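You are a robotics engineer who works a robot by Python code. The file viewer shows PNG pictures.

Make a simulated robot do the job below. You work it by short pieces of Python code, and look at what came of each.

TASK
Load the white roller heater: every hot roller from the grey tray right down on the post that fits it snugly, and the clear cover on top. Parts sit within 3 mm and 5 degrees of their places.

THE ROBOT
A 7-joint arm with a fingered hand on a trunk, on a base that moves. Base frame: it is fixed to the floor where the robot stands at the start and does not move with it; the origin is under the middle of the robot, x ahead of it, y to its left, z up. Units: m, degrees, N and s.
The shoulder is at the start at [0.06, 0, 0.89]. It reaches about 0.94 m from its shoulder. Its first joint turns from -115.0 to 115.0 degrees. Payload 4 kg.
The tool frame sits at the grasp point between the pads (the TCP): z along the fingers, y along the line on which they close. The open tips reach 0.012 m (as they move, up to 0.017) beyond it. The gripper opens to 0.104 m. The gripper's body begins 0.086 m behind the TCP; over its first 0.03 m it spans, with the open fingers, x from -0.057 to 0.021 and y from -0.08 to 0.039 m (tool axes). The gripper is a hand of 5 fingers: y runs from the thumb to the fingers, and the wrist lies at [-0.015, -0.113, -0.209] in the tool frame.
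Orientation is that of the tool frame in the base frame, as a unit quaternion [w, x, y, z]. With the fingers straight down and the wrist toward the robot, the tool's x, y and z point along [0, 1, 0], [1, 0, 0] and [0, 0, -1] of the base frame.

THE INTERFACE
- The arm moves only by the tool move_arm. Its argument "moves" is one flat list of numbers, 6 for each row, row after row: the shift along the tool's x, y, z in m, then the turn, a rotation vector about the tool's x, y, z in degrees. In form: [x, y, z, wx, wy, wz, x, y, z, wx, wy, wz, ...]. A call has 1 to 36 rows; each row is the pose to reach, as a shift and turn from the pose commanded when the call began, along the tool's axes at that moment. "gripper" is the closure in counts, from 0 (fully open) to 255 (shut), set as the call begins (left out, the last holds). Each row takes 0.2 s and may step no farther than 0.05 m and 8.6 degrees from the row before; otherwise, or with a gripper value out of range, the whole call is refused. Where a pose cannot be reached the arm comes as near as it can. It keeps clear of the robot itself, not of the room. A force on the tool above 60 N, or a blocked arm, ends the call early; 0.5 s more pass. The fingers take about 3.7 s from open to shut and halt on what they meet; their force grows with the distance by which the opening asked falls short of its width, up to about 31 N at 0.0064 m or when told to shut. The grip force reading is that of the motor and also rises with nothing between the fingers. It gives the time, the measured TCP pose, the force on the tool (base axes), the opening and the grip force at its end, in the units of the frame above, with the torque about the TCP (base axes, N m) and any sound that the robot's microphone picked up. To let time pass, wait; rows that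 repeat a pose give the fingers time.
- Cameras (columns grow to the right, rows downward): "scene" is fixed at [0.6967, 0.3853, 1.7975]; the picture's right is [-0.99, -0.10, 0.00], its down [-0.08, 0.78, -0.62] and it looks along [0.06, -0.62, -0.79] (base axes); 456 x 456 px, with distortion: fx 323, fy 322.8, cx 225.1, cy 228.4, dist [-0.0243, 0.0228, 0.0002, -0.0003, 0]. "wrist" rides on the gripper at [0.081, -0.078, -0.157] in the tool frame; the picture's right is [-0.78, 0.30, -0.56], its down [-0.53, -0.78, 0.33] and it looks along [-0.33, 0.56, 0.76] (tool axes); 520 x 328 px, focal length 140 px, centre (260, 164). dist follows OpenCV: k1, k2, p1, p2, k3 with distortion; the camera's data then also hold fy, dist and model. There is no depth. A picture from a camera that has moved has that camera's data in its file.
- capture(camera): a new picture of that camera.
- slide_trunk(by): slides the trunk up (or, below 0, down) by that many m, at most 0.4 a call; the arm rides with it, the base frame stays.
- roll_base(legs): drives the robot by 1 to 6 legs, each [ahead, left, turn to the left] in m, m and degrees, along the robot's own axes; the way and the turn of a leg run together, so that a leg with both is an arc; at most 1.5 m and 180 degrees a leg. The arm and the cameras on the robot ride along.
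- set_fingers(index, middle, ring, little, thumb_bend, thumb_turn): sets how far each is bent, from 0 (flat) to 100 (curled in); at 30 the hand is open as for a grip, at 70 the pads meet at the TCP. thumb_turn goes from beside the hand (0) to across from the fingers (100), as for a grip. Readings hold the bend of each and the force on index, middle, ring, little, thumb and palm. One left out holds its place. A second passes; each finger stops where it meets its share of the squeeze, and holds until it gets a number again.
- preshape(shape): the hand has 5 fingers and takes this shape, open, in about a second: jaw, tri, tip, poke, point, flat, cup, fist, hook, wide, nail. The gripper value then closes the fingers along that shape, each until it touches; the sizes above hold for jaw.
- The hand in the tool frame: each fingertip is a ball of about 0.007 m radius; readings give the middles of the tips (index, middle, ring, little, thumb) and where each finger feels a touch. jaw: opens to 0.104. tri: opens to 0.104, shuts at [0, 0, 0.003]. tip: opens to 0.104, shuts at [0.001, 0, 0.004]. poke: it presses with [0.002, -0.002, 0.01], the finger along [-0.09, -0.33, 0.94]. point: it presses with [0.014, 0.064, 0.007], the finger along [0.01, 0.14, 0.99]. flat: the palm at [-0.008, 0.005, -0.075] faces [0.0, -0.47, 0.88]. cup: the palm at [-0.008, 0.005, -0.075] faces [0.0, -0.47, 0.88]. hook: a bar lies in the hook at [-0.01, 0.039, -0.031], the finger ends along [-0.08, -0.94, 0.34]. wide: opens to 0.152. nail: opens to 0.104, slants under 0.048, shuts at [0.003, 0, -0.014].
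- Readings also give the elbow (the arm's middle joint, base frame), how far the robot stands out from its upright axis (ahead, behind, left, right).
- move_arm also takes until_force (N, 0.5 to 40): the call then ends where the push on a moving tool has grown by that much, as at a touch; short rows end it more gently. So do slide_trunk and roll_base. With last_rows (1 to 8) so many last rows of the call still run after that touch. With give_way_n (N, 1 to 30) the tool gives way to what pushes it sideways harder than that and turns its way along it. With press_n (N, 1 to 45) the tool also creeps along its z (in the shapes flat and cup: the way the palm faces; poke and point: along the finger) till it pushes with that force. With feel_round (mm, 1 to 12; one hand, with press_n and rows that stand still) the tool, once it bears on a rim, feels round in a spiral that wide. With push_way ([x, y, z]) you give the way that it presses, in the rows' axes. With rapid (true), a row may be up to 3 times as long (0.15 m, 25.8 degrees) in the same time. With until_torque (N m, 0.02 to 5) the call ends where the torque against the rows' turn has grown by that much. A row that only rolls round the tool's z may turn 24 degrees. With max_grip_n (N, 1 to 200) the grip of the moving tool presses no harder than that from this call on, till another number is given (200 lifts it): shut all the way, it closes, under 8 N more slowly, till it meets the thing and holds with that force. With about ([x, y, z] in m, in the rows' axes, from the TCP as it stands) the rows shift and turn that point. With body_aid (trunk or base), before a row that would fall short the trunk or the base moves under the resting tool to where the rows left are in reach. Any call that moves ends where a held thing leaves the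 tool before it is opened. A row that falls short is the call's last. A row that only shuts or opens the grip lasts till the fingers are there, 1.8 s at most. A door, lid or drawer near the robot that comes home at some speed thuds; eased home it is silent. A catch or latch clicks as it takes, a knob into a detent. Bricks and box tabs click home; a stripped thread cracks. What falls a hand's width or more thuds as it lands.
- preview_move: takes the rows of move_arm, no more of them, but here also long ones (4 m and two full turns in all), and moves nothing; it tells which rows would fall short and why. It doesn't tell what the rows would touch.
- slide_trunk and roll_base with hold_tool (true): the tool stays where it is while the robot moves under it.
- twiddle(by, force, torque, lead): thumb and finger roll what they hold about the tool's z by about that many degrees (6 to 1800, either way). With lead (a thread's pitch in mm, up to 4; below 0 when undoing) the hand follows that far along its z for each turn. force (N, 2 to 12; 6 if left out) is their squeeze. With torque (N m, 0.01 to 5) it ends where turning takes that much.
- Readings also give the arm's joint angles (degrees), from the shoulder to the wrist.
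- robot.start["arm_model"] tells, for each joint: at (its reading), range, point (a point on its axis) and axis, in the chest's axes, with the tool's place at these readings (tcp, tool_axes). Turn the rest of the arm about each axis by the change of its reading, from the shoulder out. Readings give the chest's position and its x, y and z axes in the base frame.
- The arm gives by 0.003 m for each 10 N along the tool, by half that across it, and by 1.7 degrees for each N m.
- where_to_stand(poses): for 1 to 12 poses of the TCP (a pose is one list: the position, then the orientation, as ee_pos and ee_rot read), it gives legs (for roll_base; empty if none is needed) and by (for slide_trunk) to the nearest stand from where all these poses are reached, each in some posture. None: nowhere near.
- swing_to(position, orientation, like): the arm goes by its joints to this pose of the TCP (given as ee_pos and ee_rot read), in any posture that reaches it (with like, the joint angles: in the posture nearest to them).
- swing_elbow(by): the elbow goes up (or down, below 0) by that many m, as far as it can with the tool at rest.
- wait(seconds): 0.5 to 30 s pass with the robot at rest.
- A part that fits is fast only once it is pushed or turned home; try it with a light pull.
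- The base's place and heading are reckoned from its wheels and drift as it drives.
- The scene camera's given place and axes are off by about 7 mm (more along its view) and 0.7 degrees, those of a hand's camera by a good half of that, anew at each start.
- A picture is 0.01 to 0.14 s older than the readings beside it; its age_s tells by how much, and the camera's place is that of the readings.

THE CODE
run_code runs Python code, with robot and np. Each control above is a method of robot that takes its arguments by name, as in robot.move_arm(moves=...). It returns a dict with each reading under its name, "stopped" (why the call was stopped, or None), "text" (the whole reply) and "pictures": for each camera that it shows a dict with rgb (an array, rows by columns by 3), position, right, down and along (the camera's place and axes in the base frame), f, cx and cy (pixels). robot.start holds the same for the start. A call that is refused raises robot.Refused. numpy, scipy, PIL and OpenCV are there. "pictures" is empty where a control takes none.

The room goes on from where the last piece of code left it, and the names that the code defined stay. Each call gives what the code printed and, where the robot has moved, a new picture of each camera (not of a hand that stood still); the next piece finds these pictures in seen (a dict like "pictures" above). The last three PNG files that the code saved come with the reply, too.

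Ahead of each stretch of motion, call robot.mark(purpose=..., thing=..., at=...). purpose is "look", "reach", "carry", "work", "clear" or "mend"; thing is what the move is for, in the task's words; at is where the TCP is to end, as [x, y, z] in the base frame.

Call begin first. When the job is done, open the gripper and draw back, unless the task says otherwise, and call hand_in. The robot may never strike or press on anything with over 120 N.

Request:
begin()

```text
The code runs in /workdir/runs/start0.
time_s: 0.0
ee_pos: [0.2664, -0.2639, 1.0935]
ee_rot: [0.0, 0.707, 0.707, 0.0]
contact_force: [-0.2, -0.8, 0.5]
wrist_torque: [-0.03, 0.01, -0.03]
grip_width: 0.1039
finger_force: 0.1
shape: jaw
bend: [30.0, 30.0, 30.0, 30.0, 30.0, 97.0]
finger forces: [0.1, 0.0, 0.0, 0.1, 0.0, 0.0]
fingertips: [[0.0055, 0.058, 0.0035], [-0.011, 0.0594, 0.004], [-0.0276, 0.0588, 0.0004], [-0.0429, 0.0565, -0.0199], [0.0, -0.0587, 0.0025]]
joint angles: [39.7, -9.3, -26.3, 87.2, 29.4, 85.4, -64.5]
elbow: [0.0139, 0.035, 1.2359]
trunk travel left (down, up): [-0.47, 0.52]
robot x, y, heading: [-0.002, 0.0019, -0.2]
stands out: [0.343, 0.276, 0.276, 0.33]
chest position: [0.0004, 0.0006, 0.8895]
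chest axes: [[1.0, 0.0, -0.0002], [0.0, 1.0, -0.0001], [0.0002, 0.0001, 1.0]]
at 0 s; pictures: scene, wrist
```

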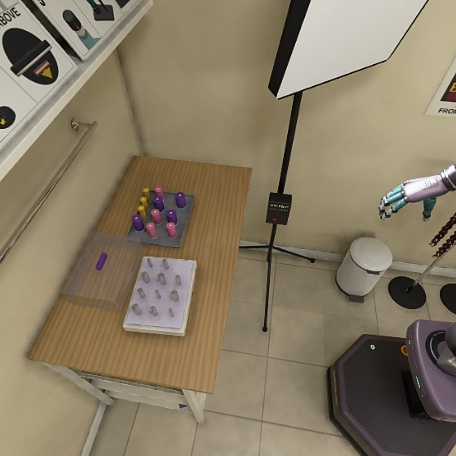

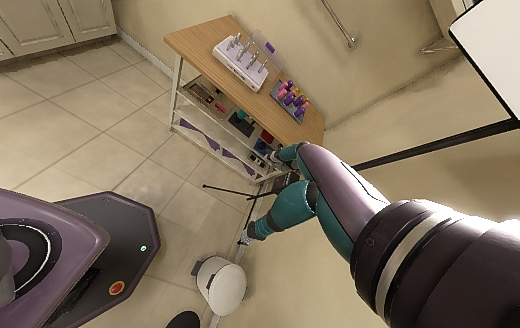

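```python
from PIL import Image
import cv2, json
s=robot.start
print({k:(v if k not in('pictures','text') else None) for k,v in s.items()})
for k,p in s['pictures'].items():
    print(k,{a:b for a,b in p.items() if a!='rgb'})
def crop(p,x0,y0,x1,y1,sc,name):
    im=p['rgb'] if isinstance(p,dict) else p
    Image.fromarray(im[y0:y1,x0:x1]).resize(((x1-x0)*sc,(y1-y0)*sc),Image.BICUBIC).save(name)
crop(s['pictures']['scene'],50,170,230,350,6,'a.png')
crop(s['pictures']['wrist'],190,10,340,140,7,'b.png')
```

```text
{'stopped': None, 'text': None, 'time_s': 0.0, 'ee_pos': [0.2664, -0.2639, 1.0935], 'ee_rot': [0.0, 0.707, 0.707, 0.0], 'contact_force': [-0.2, -0.8, 0.5], 'wrist_torque': [-0.03, 0.01, -0.03], 'grip_width': 0.1039, 'finger_force': 0.1, 'shape': 'jaw', 'bend': [30.0, 30.0, 30.0, 30.0, 30.0, 97.0], 'finger forces': [0.1, 0.0, 0.0, 0.1, 0.0, 0.0], 'fingertips': [[0.0055, 0.058, 0.0035], [-0.011, 0.0594, 0.004], [-0.0276, 0.0588, 0.0004], [-0.0429, 0.0565, -0.0199], [0.0, -0.0587, 0.0025]], 'joint angles': [39.7, -9.3, -26.3, 87.2, 29.4, 85.4, -64.5], 'elbow': [0.0139, 0.035, 1.2359], 'trunk travel left (down, up)': [-0.47, 0.52], 'robot x, y, heading': [-0.002, 0.0019, -0.2], 'stands out': [0.343, 0.276, 0.276, 0.33], 'chest position': [0.0004, 0.0006, 0.8895], 'chest axes': [[1.0, 0.0, -0.0002], [0.0, 1.0, -0.0001], [0.0002, 0.0001, 1.0]], 'pictures': None, 'arm_model': {'at': [39.71, -9.32, -26.32, 87.18, 29.45, 85.39, -64.54], 'range': [[-112.0, 112.0], [-18.0, 155.0], [-147.0, 147.0], [2.0, 152.0], [-164.0, 164.0], [-115.0, 115.0], [-172.0, 172.0]], 'point': [[0.0599, -0.0001, -0.0999], [0.0599, -0.0001, 0.0001], [0.0468, 0.0107, 0.1037], [0.0162, 0.0361, 0.3455], [0.0599, -0.0647, 0.3672], [0.1528, -0.2789, 0.4132], [0.195, -0.2789, 0.3573]], 'axis': [[0.0002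, 0.0001, -1.0], [0.639, 0.7692, 0.0002], [-0.1248, 0.1034, 0.9868], [0.9093, 0.4099, 0.072], [0.3904, -0.9001, 0.1935], [0.7209, 0.4296, 0.5438], [0.6021, 0.0002, -0.7984]], 'slides': [False, False, False, False, False, False, False], 'tcp': [0.2664, -0.2639, 0.204], 'tool_axes': [[0.0001, 1.0, 0.0003], [1.0, -0.0001, 0.0004], [0.0004, 0.0003, -1.0]]}}
scene {'position': array([0.6967, 0.3853, 1.7975]), 'right': array([-0.9946, -0.1034,  0.    ]), 'down': array([-0.0812,  0.7812, -0.619 ]), 'along': array([ 0.064 , -0.6157, -0.7854]), 'f': 323.0, 'cx': 225.1, 'cy': 228.4, 'fy': 322.8, 'dist': array([-0.0243,  0.0228,  0.0002, -0.0003,  0.    ]), 'model': 'radial', 'age_s': 0.106}
wrist {'position': array([ 0.1892, -0.1825,  1.25  ]), 'right': array([ 0.2966, -0.7759,  0.5569]), 'down': array([-0.7769, -0.5351, -0.3317]), 'along': array([ 0.5554, -0.3343, -0.7614]), 'f': 140.2, 'cx': 260.0, 'cy': 164.0, 'age_s': 0.113}
at 0 s; pictures: a.png, b.png
```

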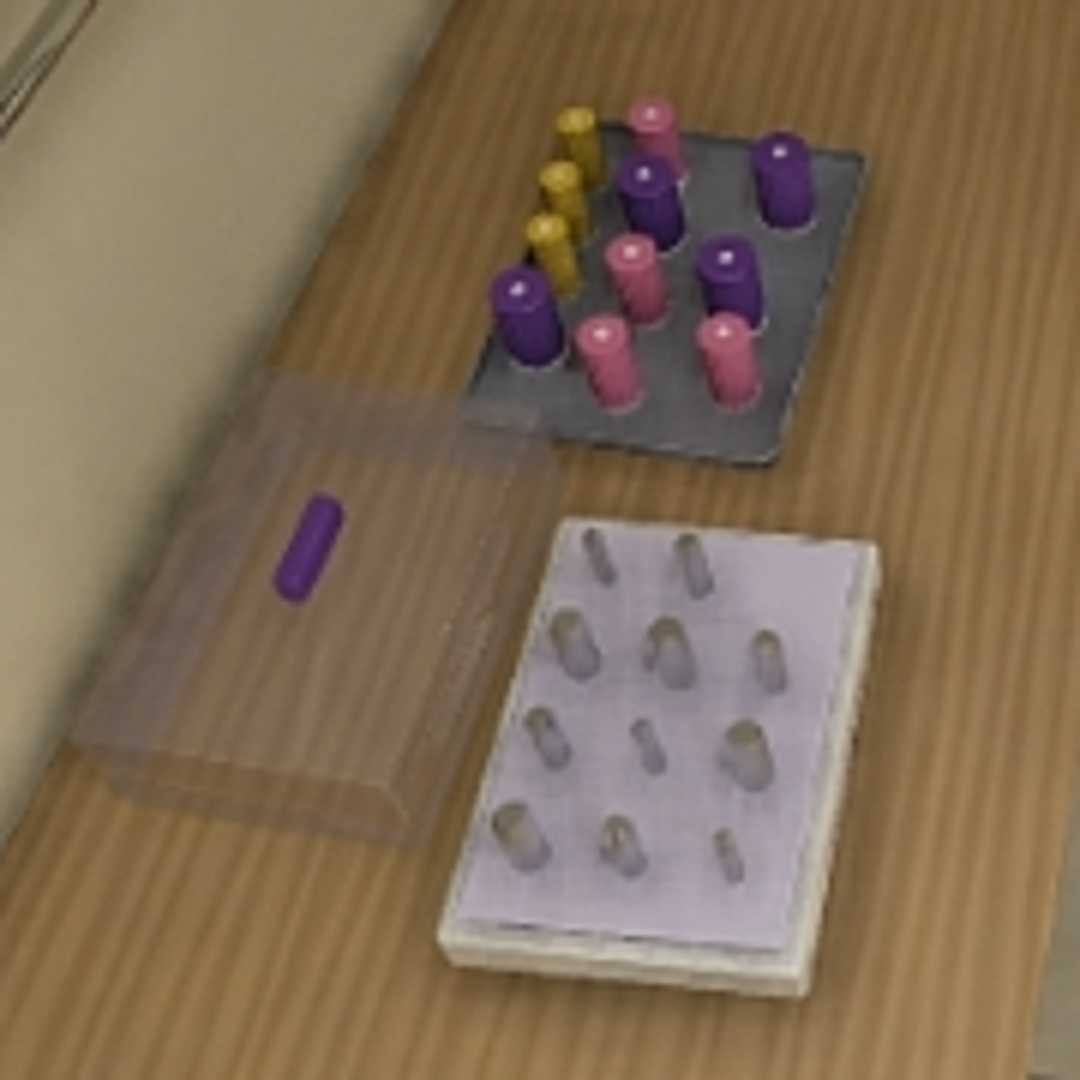

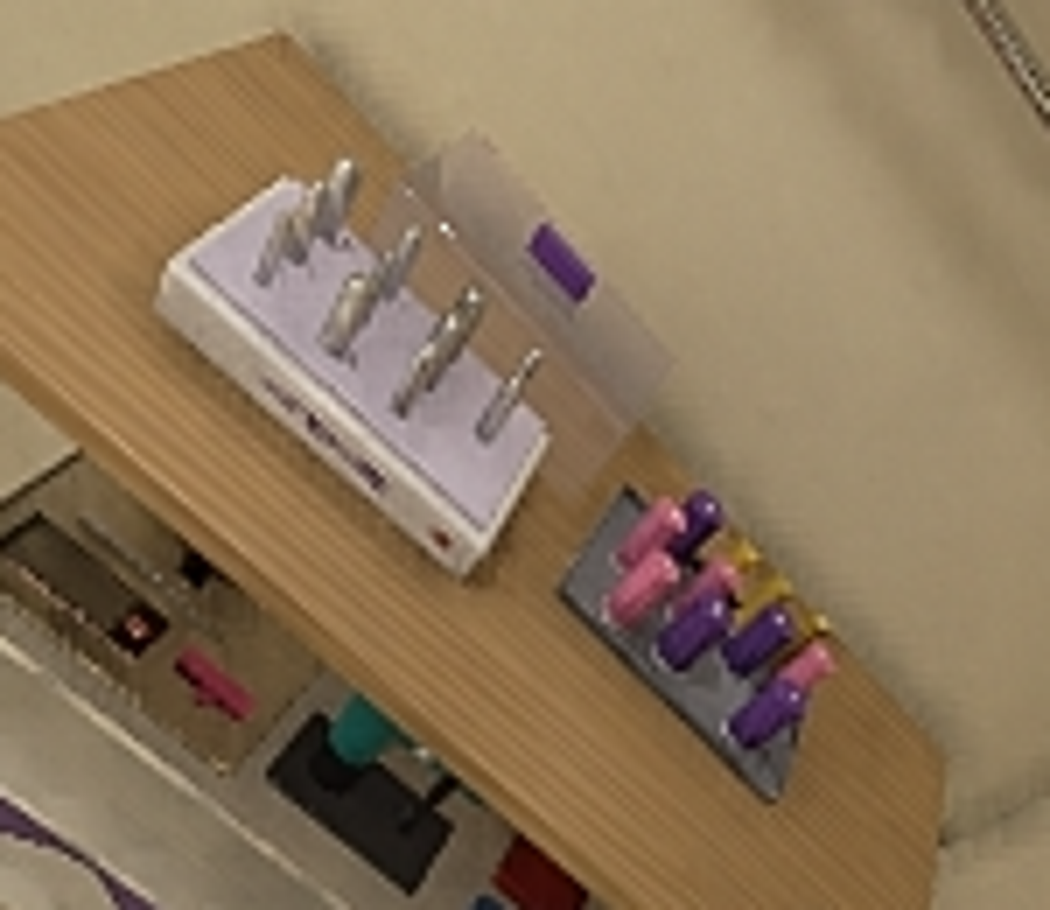

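```python
from scipy.spatial.transform import Rotation as Rot
from scipy.optimize import least_squares
np.set_printoptions(precision=4,suppress=True,linewidth=160)
def ray(p,u,v):
    if 'dist' in p:
        K=np.array([[p['f'],0,p['cx']],[0,p['fy'],p['cy']],[0,0,1]])
        x,y=cv2.undistortPoints(np.array([[[u,v]]],float),K,np.array(p['dist']))[0,0]
    else:
        x,y=(u-p['cx'])/p['f'],(v-p['cy'])/p['f']
    d=x*np.array(p['right'])+y*np.array(p['down'])+np.array(p['along'])
    return np.array(p['position']),d/np.linalg.norm(d)
def proj(p,X):
    X=np.atleast_2d(X)-p['position']
    x=X@p['right']/(X@p['along']); y=X@p['down']/(X@p['along'])
    if 'dist' in p:
        k1,k2,p1,p2,k3=p['dist']; r2=x*x+y*y; g=1+k1*r2+k2*r2**2+k3*r2**3
        x,y=x*g+2*p1*x*y+p2*(r2+2*x*x), y*g+p1*(r2+2*y*y)+2*p2*x*y
    return np.c_[x*p['f']+p['cx'],y*p.get('fy',p['f'])+p['cy']]
def onz(p,u,v,z):
    o,d=ray(p,u,v); return o+d*(z-o[2])/d[2]
def tri(rays):
    A=sum(np.eye(3)-np.outer(d,d) for o,d in rays); b=sum((np.eye(3)-np.outer(d,d))@o for o,d in rays)
    X=np.linalg.solve(A,b); return X,[round(float(np.linalg.norm(np.cross(X-o,d))),4) for o,d in rays]
S0=s['pictures']['scene'];W0=s['pictures']['wrist']
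sa=lambda x,y:(50+x/6,170+y/6)
wb=lambda x,y:(190+x/7,10+y/7)
for n,a,b in [('heater near-left top',sa(808,975),wb(165,270)),('heater near-right top',sa(878,543),wb(476,556)),('far-right top',sa(562,519),wb(550,432)),('far-left top',sa(440,935),wb(288,178)),('tray nl',sa(773,465),wb(558,592)),('tray nr',sa(866,153),wb(775,803)),('table far left',(27,357),wb(283,32)),('purple top',sa(780,152),wb(793,695)),('pink top',sa(724,331),wb(664,562)),('handle',sa(308,545),wb(567,255))]:
    print(n,*tri([ray(S0,*a),ray(W0,*b)]))
r=robot.capture(camera='scene'); print(r.keys()); 
ims=[robot.capture(camera='scene')['pictures']['scene']['rgb'].astype(float) for i in range(4)]
print([np.abs(ims[0]-i).mean() for i in ims])
```

```text
heater near-left top [0.8566 0.0416 0.8385] [0.0032, 0.0032]
heater near-right top [ 0.8595 -0.2108  0.8393] [0.0019, 0.0019]
far-right top [ 1.0454 -0.2054  0.8479] [0.0006, 0.0006]
far-left top [1.0449 0.0435 0.8432] [0.0021, 0.0021]
tray nl [ 0.938  -0.2783  0.8145] [0.0002, 0.0002]
tray nr [ 0.9214 -0.5347  0.8215] [0.0045, 0.0045]
table far left [1.3163 0.1569 0.8028] [0.0018, 0.0018]
purple top [ 0.9661 -0.4823  0.8753] [0.002, 0.002]
pink top [ 0.9714 -0.3302  0.8753] [0.0015, 0.0015]
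handle [ 1.1591 -0.1399  0.9031] [0.0005, 0.0005]
dict_keys(['stopped', 'text', 'taken', 'pictures'])
[np.float64(0.0), np.float64(0.7983850800246229), np.float64(0.7972052298143019), np.float64(0.79957454857905)]
at 0 s; pictures: none, as the robot has not moved
```

```python
def avg(cam,n=8):
    ps=[robot.capture(camera=cam)['pictures'][cam] for i in range(n)]
    p=dict(ps[-1]); p['flt']=np.mean([q['rgb'].astype(float) for q in ps],0); p['rgb']=np.clip(p['flt']+.5,0,255).astype(np.uint8); return p
S0=avg('scene',16);W0=avg('wrist',16)
for n,uv,z in [('table nl',(214,393),.805),('table nr',(252,168),.805),('table fr',(135,155),.805),('table fl',(27,357),.805),('lamp foot1',(265,330),0),('foot2',(313,261),0),('hub',(271,247),0.15),('bin',(355,292),0)]:
    print(n,onz(S0,*uv,z))
for n,a,b in [('foot1',(265,330),(204,186)),('softbox corner',(277,98),(520,122)),('sign',(279,208),(277,183))]:
    print(n,*tri([ray(S0,*a),ray(W0,*b)]))
crop(S0,115,245,205,345,11,'a.png');crop(S0,120,178,200,255,13,'b.png');crop(W0,0,0,520,328,3,'c.png')
```

```text
table nl [0.7477 0.1944 0.805 ]
table nr [ 0.6912 -0.7573  0.805 ]
table fr [ 1.2523 -0.7931  0.805 ]
table fl [1.3161 0.1558 0.805 ]
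lamp foot1 [ 0.5412 -0.3149  0.    ]
foot2 [ 0.24  -0.812  0.   ]
hub [ 0.5319 -0.7892  0.15  ]
bin [-0.0038 -0.6105  0.    ]
foot1 [ 0.5495 -0.3021  0.0495] [0.0073, 0.0073]
softbox corner [ 0.5919 -0.5957  1.3043] [0.0656, 0.0656]
sign [ 0.5534 -0.5696  0.7194] [0.0234, 0.0234]
at 0 s; pictures: a.png, b.png, c.png
```

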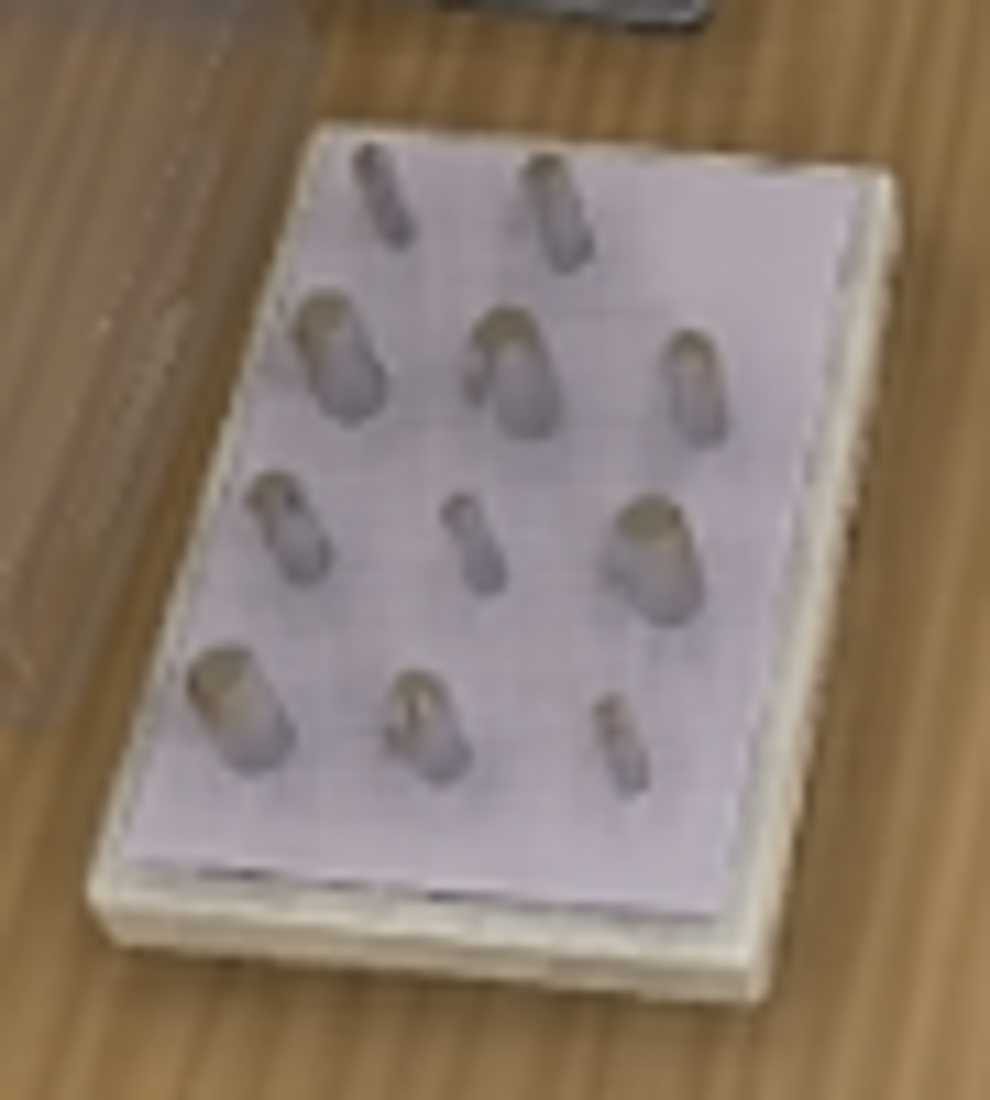

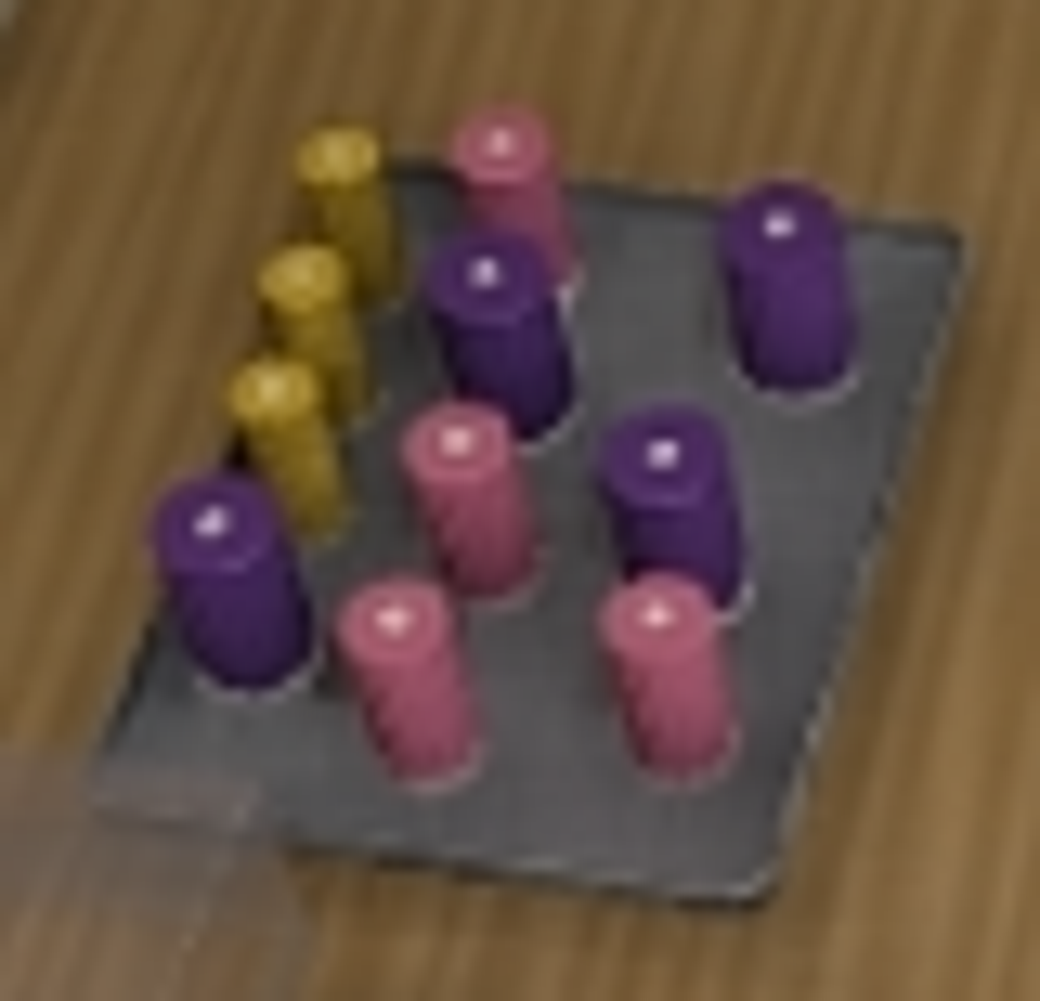

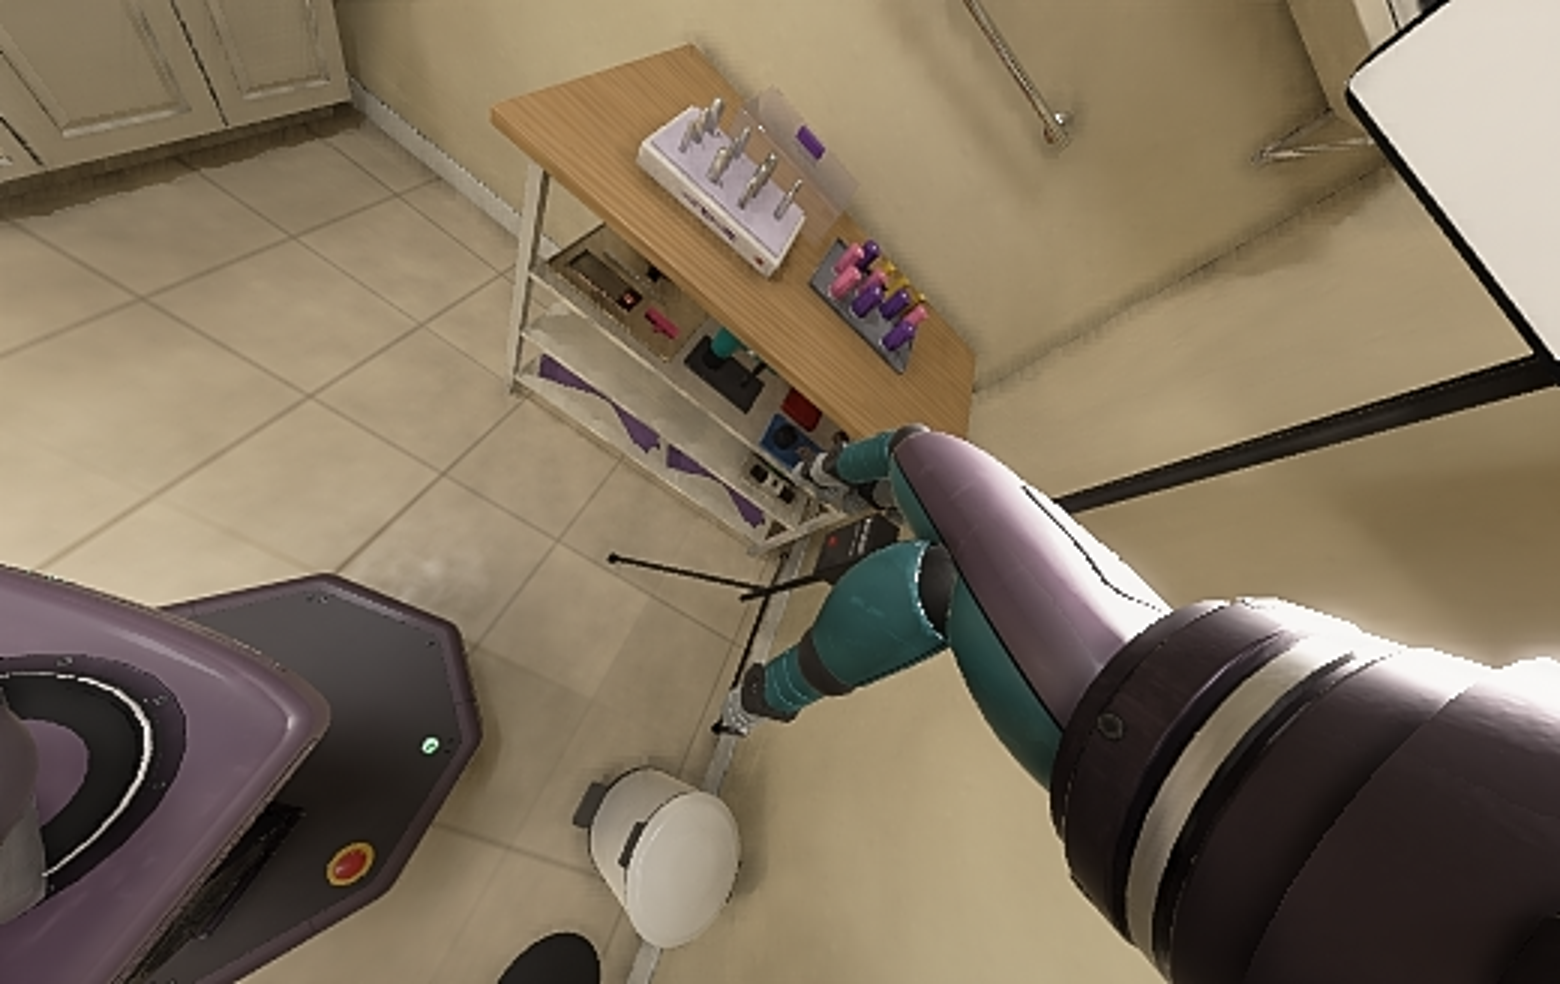

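```python
for n,a,b in [('softbox corner',(275,97),(450,29)),('rail end',(93,123),(351,43)),('rail wall',(75,124),(354,42)),('led',(373,347),(143.3,248.3)),('base c1',(366,334),(159,252)),('base c2',(329,368),(153,209)),('base c3',(333,412),(110,192)),('leg',(200,422),(172,130))]:
    print(n,*tri([ray(S0,*a),ray(W0,*b)]))
tb=lambda x,y:(120+x/13-.5,178+y/13-.5)
dots={'Y0':(337,153),'K0':(499,143),'P0':(779,224),'Y1':(301,272),'P1':(484,271),'Y2':(271,388),'K1':(456,441),'P2':(662,453),'P3':(211,521),'K2':(393,620),'K3':(657,614)}
for k,v in dots.items(): print(k,onz(S0,*tb(*v),.875))
ta=lambda x,y:(115+x/11-.5,245+y/11-.5)
pb={'f0':(397,232),'m0':(570,250),'f1':(356,394),'m1':(531,408),'n1':(705,425),'f2':(308,561),'m2':(489,578),'n2':(670,593),'f3':(260,742),'m3':(443,760),'n3':(631,780)}
for k,v in pb.items(): print(k,onz(S0,*ta(*v),.845))
def Rpsi(psi):
    a=np.radians(psi); return np.array([[-np.sin(a),np.cos(a),0],[np.cos(a),np.sin(a),0],[0,0,-1.]])
def quat(R):
    q=Rot.from_matrix(R).as_quat(); return [q[3],q[0],q[1],q[2]]
def qR(q): return Rot.from_quat([q[1],q[2],q[3],q[0]]).as_matrix()
ps=[[1.09,-.51,.86]+quat(Rpsi(-45)),[1.09,-.51,.96]+quat(Rpsi(-45)),[.89,0,.89]+quat(Rpsi(-45)),[1.16,-.14,.9]+quat(Rpsi(0)),[1.16,-.14,1.03]+quat(Rpsi(0))]
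print(robot.where_to_stand(poses=ps)['text'])
crop(S0,300,140,456,456,4,'a.png')
```

```text
softbox corner [ 0.6502 -0.4215  1.3397] [0.0058, 0.0058]
rail end [ 1.2164 -0.4653  1.1805] [0.0164, 0.0164]
rail wall [ 1.2848 -0.4826  1.1764] [0.0033, 0.0033]
led [ 0.0723 -0.1818  0.2823] [0.0119, 0.0119]
base c1 [ 0.0745 -0.2583  0.2378] [0.0094, 0.0094]
base c2 [ 0.2489 -0.1028  0.1591] [0.0103, 0.0103]
base c3 [0.2518 0.102  0.2039] [0.0021, 0.0021]
leg [0.8477 0.1652 0.0157] [0.0131, 0.0131]
Y0 [ 1.1118 -0.5045  0.875 ]
K0 [ 1.0628 -0.5139  0.875 ]
P0 [ 0.9696 -0.4883  0.875 ]
Y1 [ 1.1096 -0.4537  0.875 ]
P1 [ 1.0546 -0.4598  0.875 ]
Y2 [ 1.1062 -0.4067  0.875 ]
K1 [ 1.0467 -0.3919  0.875 ]
P2 [ 0.9858 -0.3935  0.875 ]
P3 [ 1.1097 -0.3546  0.875 ]
K2 [ 1.0485 -0.3242  0.875 ]
K3 [ 0.9747 -0.3341  0.875 ]
f0 [ 1.0128 -0.1724  0.845 ]
m0 [ 0.9574 -0.1717  0.845 ]
f1 [ 1.0112 -0.1149  0.845 ]
m1 [ 0.9572 -0.1157  0.845 ]
n1 [ 0.9037 -0.1155  0.845 ]
f2 [ 1.0113 -0.059   0.845 ]
m2 [ 0.957  -0.0592  0.845 ]
n2 [ 0.9034 -0.0601  0.845 ]
f3 [ 1.0102 -0.0024  0.845 ]
m3 [ 0.9572 -0.0026  0.845 ]
n3 [ 0.903  -0.0023  0.845 ]
legs: [[0.525, 0.0, 0.0]]
by: 0.2
at 0 s; pictures: scene, wrist, a.png
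```

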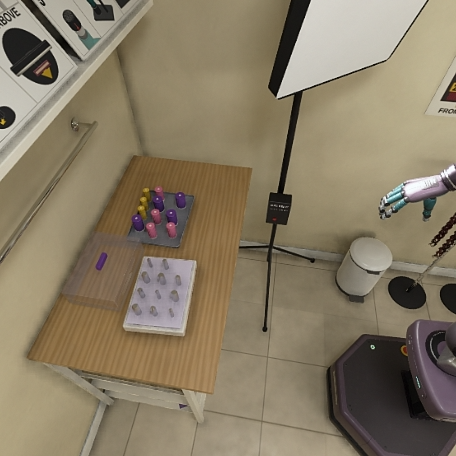

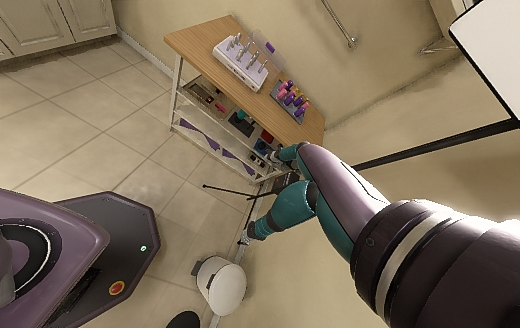

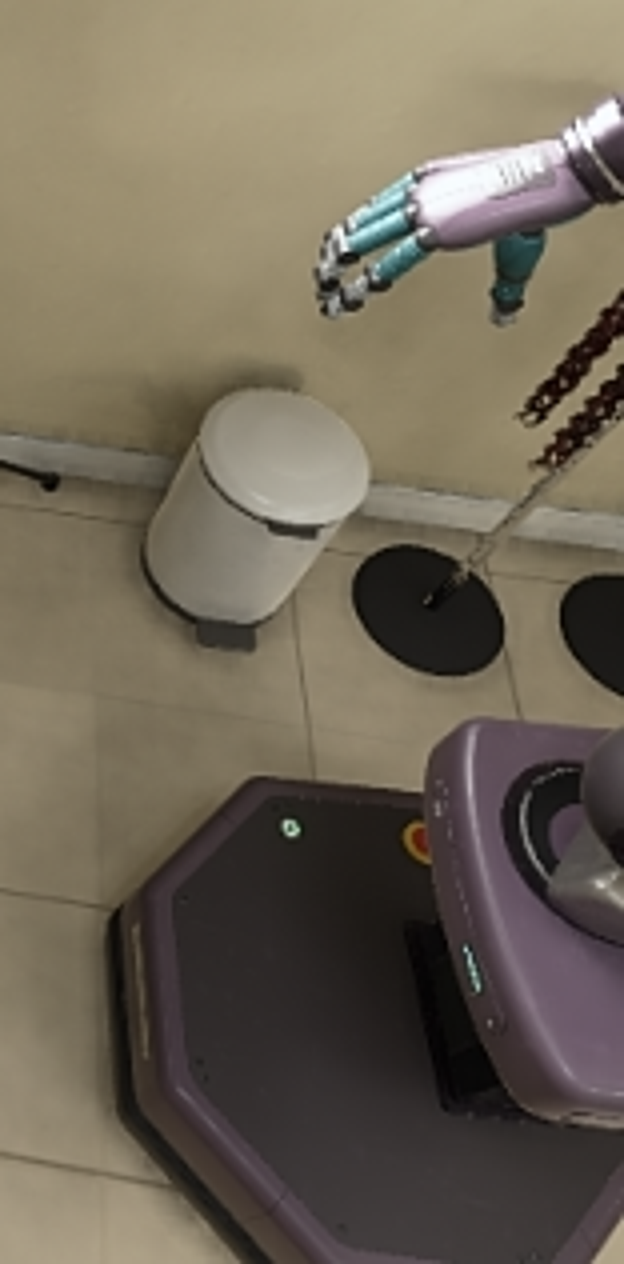

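```python
for n,uv,z in [('legL',(171,130),0),('legR',(252,184),0),('foot',(204,186),0.015),('base',(110,192),.2),('base',(153,209),.2)]: print(n,onz(W0,*uv,z))
for n,uv,z in [('legL',(201,422),0),('chest',(408,326),.78),('chest',(411,385),.78),('soft',(387,61),1.34),('foot',(265,330),.015)]: print(n,onz(S0,*uv,z))
print(tri([ray(S0,206,394),ray(W0,180,56)]))
crop(W0,150,20,330,220,6,'a.png');crop(S0,20,330,240,456,5,'b.png')
```

```text
legL [0.8605 0.1655 0.    ]
legR [ 0.8252 -0.7274  0.    ]
foot [ 0.5648 -0.3117  0.015 ]
base [0.2504 0.1044 0.2   ]
base [ 0.2539 -0.1126  0.2   ]
legL [0.8356 0.173  0.    ]
chest [ 0.1453 -0.0713  0.78  ]
chest [0.1802 0.1101 0.78  ]
soft [ 0.3048 -0.68    1.34  ]
foot [ 0.5425 -0.3091  0.015 ]
(array([0.7905, 0.1638, 0.7296]), [0.0258, 0.0258])
at 0 s; pictures: a.png, b.png
```

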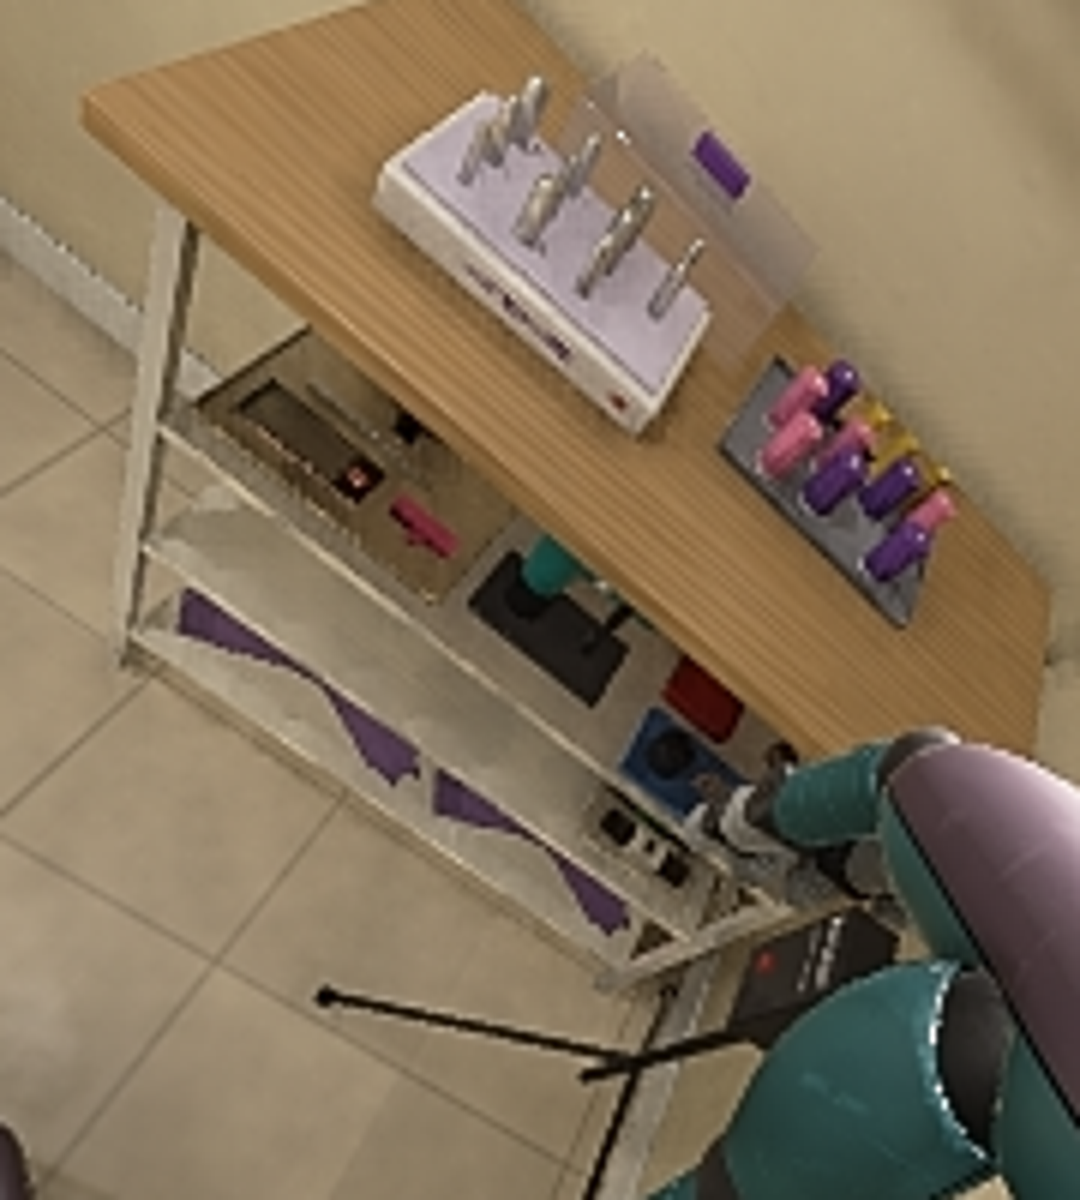

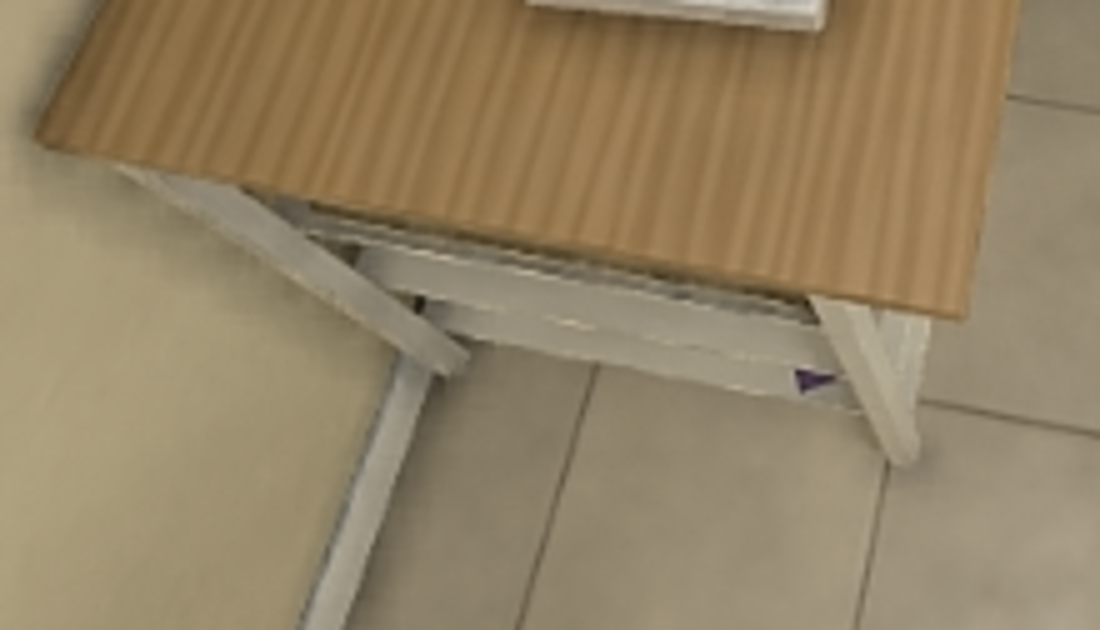

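```python
LOG=[]
def show(r):
    print(r['text'])
robot.mark(purpose='reach',thing='hot rollers on the grey tray',at=[0.756,-0.24,1.094])
r=robot.roll_base(legs=[[0.49,0.022,0]]); show(r); last=r
S1=avg('scene',8);W1=avg('wrist',8);W1['ee']=(np.array(r['ee_pos']),qR(r['ee_rot']))
crop(W1,0,0,520,328,3,'c.png')
```

```text
time_s: 3.0
ee_pos: [0.7412, -0.2372, 1.0934]
ee_rot: [0.0, 0.707, 0.708, 0.0]
contact_force: [0.5, 0.2, 0.1]
wrist_torque: [0.0, -0.04, 0.01]
grip_width: 0.1039
finger_force: 0.0
shape: jaw
bend: [30.0, 30.0, 30.0, 30.0, 30.0, 97.0]
finger forces: [0.0, 0.1, 0.1, 0.0, 0.0, 0.0]
fingertips: [[0.0055, 0.058, 0.0035], [-0.011, 0.0594, 0.004], [-0.0276, 0.0588, 0.0004], [-0.0429, 0.0565, -0.0199], [0.0, -0.0587, 0.0025]]
joint angles: [39.7, -9.3, -26.3, 87.2, 29.4, 85.4, -64.5]
elbow: [0.4895, 0.0591, 1.2342]
trunk travel left (down, up): [-0.47, 0.52]
robot x, y, heading: [0.4742, 0.0233, 0.3]
stands out: [0.342, 0.276, 0.276, 0.33]
chest position: [0.4738, 0.0249, 0.8906]
chest axes: [[1.0, 0.0023, 0.0002], [-0.0023, 1.0, -0.0001], [-0.0002, 0.0001, 1.0]]
at 3 s; pictures: scene, wrist, c.png
```

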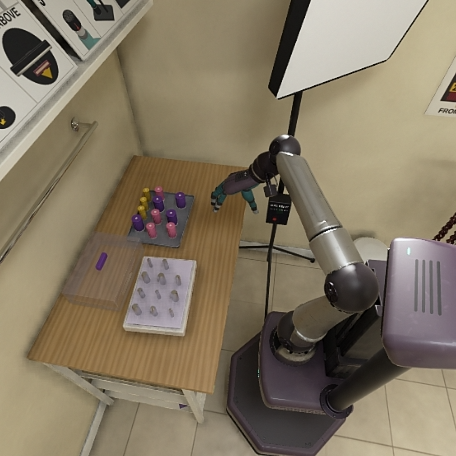

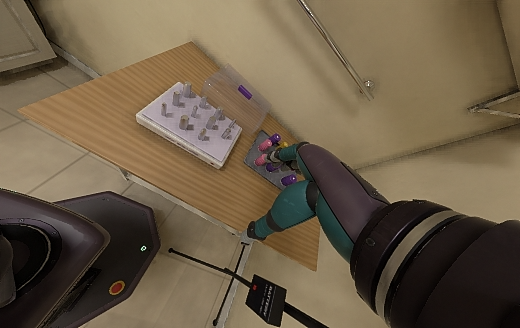

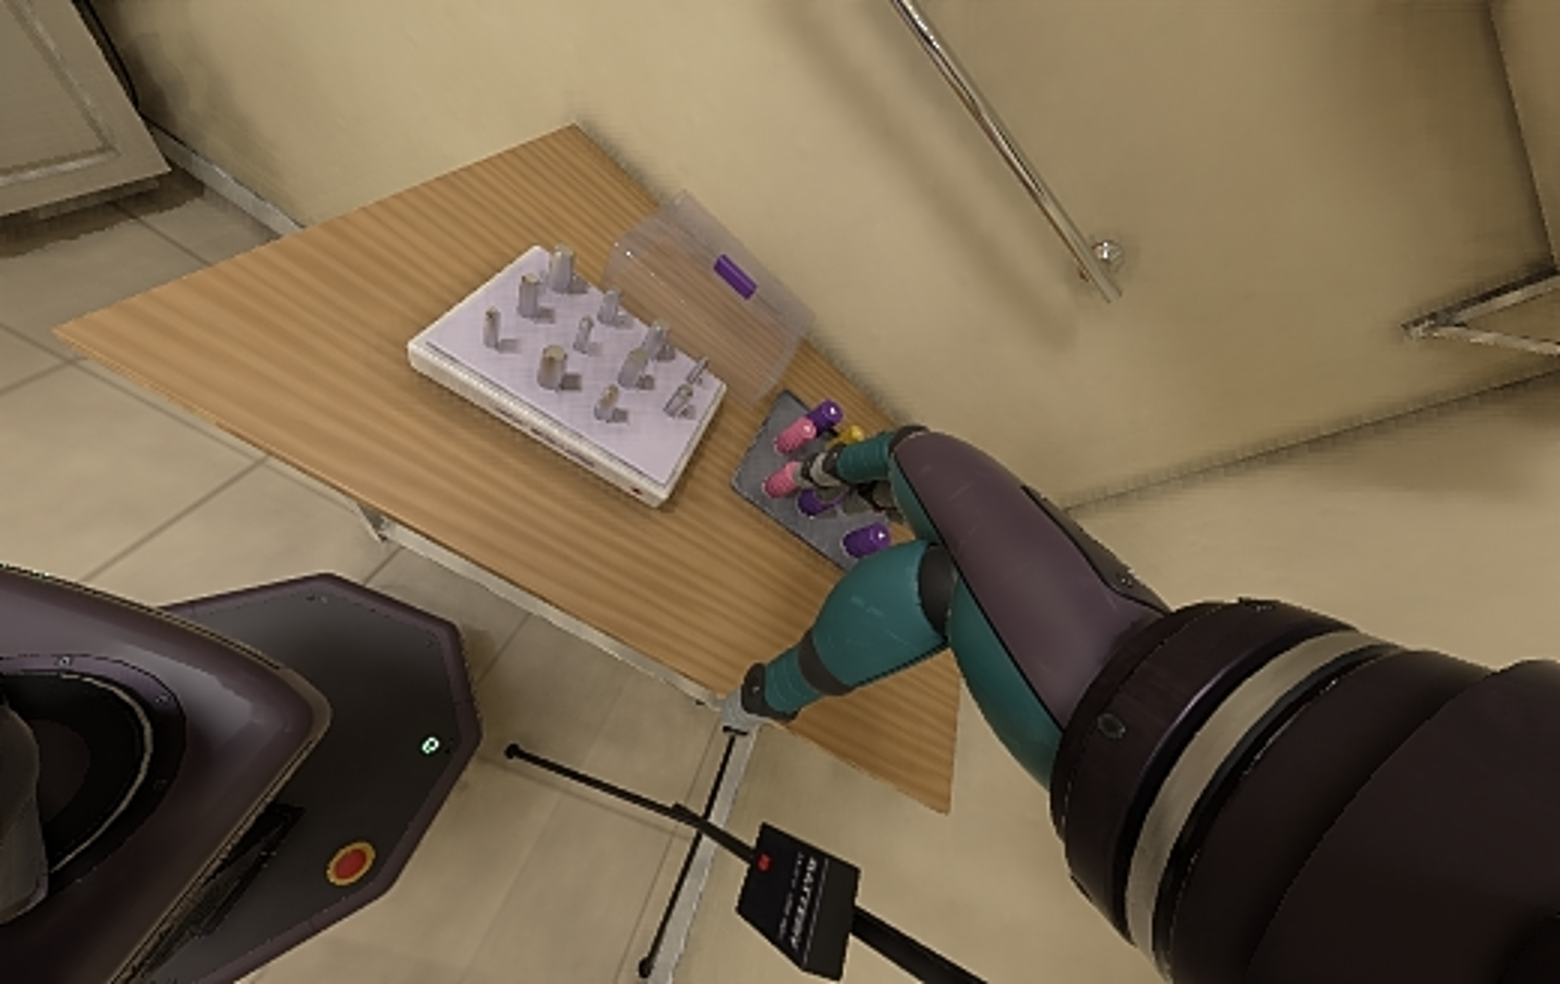

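```python
robot.mark(purpose='reach',thing='pink hot roller',at=[0.975,-0.334,0.865])
r=robot.preshape(shape='tri'); show(r); last=r
am=s['arm_model']
def fk(q):
    Rm=np.eye(3);t=np.zeros(3);pts=[]
    for i in range(7):
        a=np.array(am['axis'][i]);a=a/np.linalg.norm(a);p=np.array(am['point'][i])
        pts.append(Rm@p+t)
        Ri=Rot.from_rotvec(a*np.radians(q[i]-am['at'][i])).as_matrix()
        t=t+Rm@(p-Ri@p);Rm=Rm@Ri
    return Rm@np.array(am['tcp'])+t,Rm@np.array(am['tool_axes']).T,np.array(pts)
CMD=[np.array(r['ee_pos']),qR(r['ee_rot'])]
def rows(poses):
    out=[]
    for p,Rm in poses:
        out+=list(CMD[1].T@(np.array(p)-CMD[0]))+list(np.degrees(Rot.from_matrix(CMD[1].T@Rm).as_rotvec()))
    return [float(x) for x in out]
for P,psi in [([.975,-.334,.865],-45),([1.112,-.5045,.865],-45),([1.112,-.5045,.95],-45),([1.16,-.14,1.0],0),([.903,0,.9],-45),([.903,0,.9],45)]:
    print(P,psi,robot.preview_move(moves=rows([(P,Rpsi(psi))]))['text'])
W=avg('wrist',4);crop(W,200,110,380,280,6,'c.png')
```

```text
time_s: 3.9
ee_pos: [0.7417, -0.2371, 1.0933]
ee_rot: [0.0, 0.707, 0.708, 0.0]
contact_force: [-0.2, 0.2, -0.1]
wrist_torque: [0.0, 0.0, 0.01]
grip_width: 0.1023
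finger_force: 0.0
shape: tri
bend: [31.0, 30.0, 92.0, 92.0, 30.0, 97.0]
finger forces: [0.0, 0.0, 0.1, 0.0, 0.0, 0.0]
fingertips: [[0.0076, 0.0582, 0.0035], [-0.009, 0.0591, 0.0037], [-0.0252, -0.0069, -0.0498], [-0.0376, -0.0082, -0.0557], [0.0, -0.0587, 0.0025]]
joint angles: [39.7, -9.4, -26.3, 87.2, 29.4, 85.4, -64.5]
elbow: [0.4907, 0.0627, 1.2359]
trunk travel left (down, up): [-0.47, 0.52]
robot x, y, heading: [0.4745, 0.0232, 0.3]
stands out: [0.342, 0.276, 0.276, 0.33]
chest position: [0.4751, 0.0245, 0.89]
chest axes: [[1.0, 0.0023, -0.0001], [-0.0023, 1.0, -0.0001], [0.0001, 0.0001, 1.0]]
[0.975, -0.334, 0.865] -45 every row is in reach
fingertips at the last pose, as now bent (base frame): [[1.022, -0.371, 0.863], [1.01, -0.384, 0.862], [0.952, -0.349, 0.916], [0.942, -0.356, 0.922], [0.933, -0.294, 0.864]]
[1.112, -0.5045, 0.865] -45 every row is in reach
fingertips at the last pose, as now bent (base frame): [[1.159, -0.542, 0.863], [1.147, -0.554, 0.862], [1.089, -0.519, 0.916], [1.079, -0.526, 0.922], [1.07, -0.465, 0.864]]
[1.112, -0.5045, 0.95] -45 would fall short: row 1 (row 1: joint 4 at its end (1 is at the shoulder); short by 0.029 m and 3.0 degrees; the last pose is in reach with the trunk moved by 0.1 m; with body_aid the robot looks for a place from which the rows are in reach)
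fingertips at the last pose, as now bent (base frame): [[1.159, -0.542, 0.948], [1.147, -0.554, 0.947], [1.089, -0.519, 1.001], [1.079, -0.526, 1.007], [1.07, -0.465, 0.949]]
[1.16, -0.14, 1.0] 0 every row is in reach
fingertips at the last pose, as now bent (base frame): [[1.218, -0.134, 0.998], [1.219, -0.151, 0.997], [1.153, -0.167, 1.051], [1.151, -0.179, 1.057], [1.101, -0.142, 0.999]]
[0.903, 0, 0.9] -45 would fall short: row 1 (row 1: joint 2 at its end (1 is at the shoulder); short by 0.26 m and 34.0 degrees; another posture of the arm reaches the last pose; with body_aid the robot looks for a place from which the rows are in reach)
fingertips at the last pose, as now bent (base frame): [[0.949, -0.037, 0.898], [0.938, -0.05, 0.897], [0.88, -0.015, 0.951], [0.87, -0.022, 0.957], [0.861, 0.04, 0.899]]
[0.903, 0, 0.9] 45 every row is in reach
fingertips at the last pose, as now bent (base frame): [[0.938, 0.045, 0.898], [0.951, 0.034, 0.897], [0.916, -0.024, 0.951], [0.923, -0.034, 0.957], [0.861, -0.044, 0.899]]
at 4 s; pictures: scene, wrist, c.png
```

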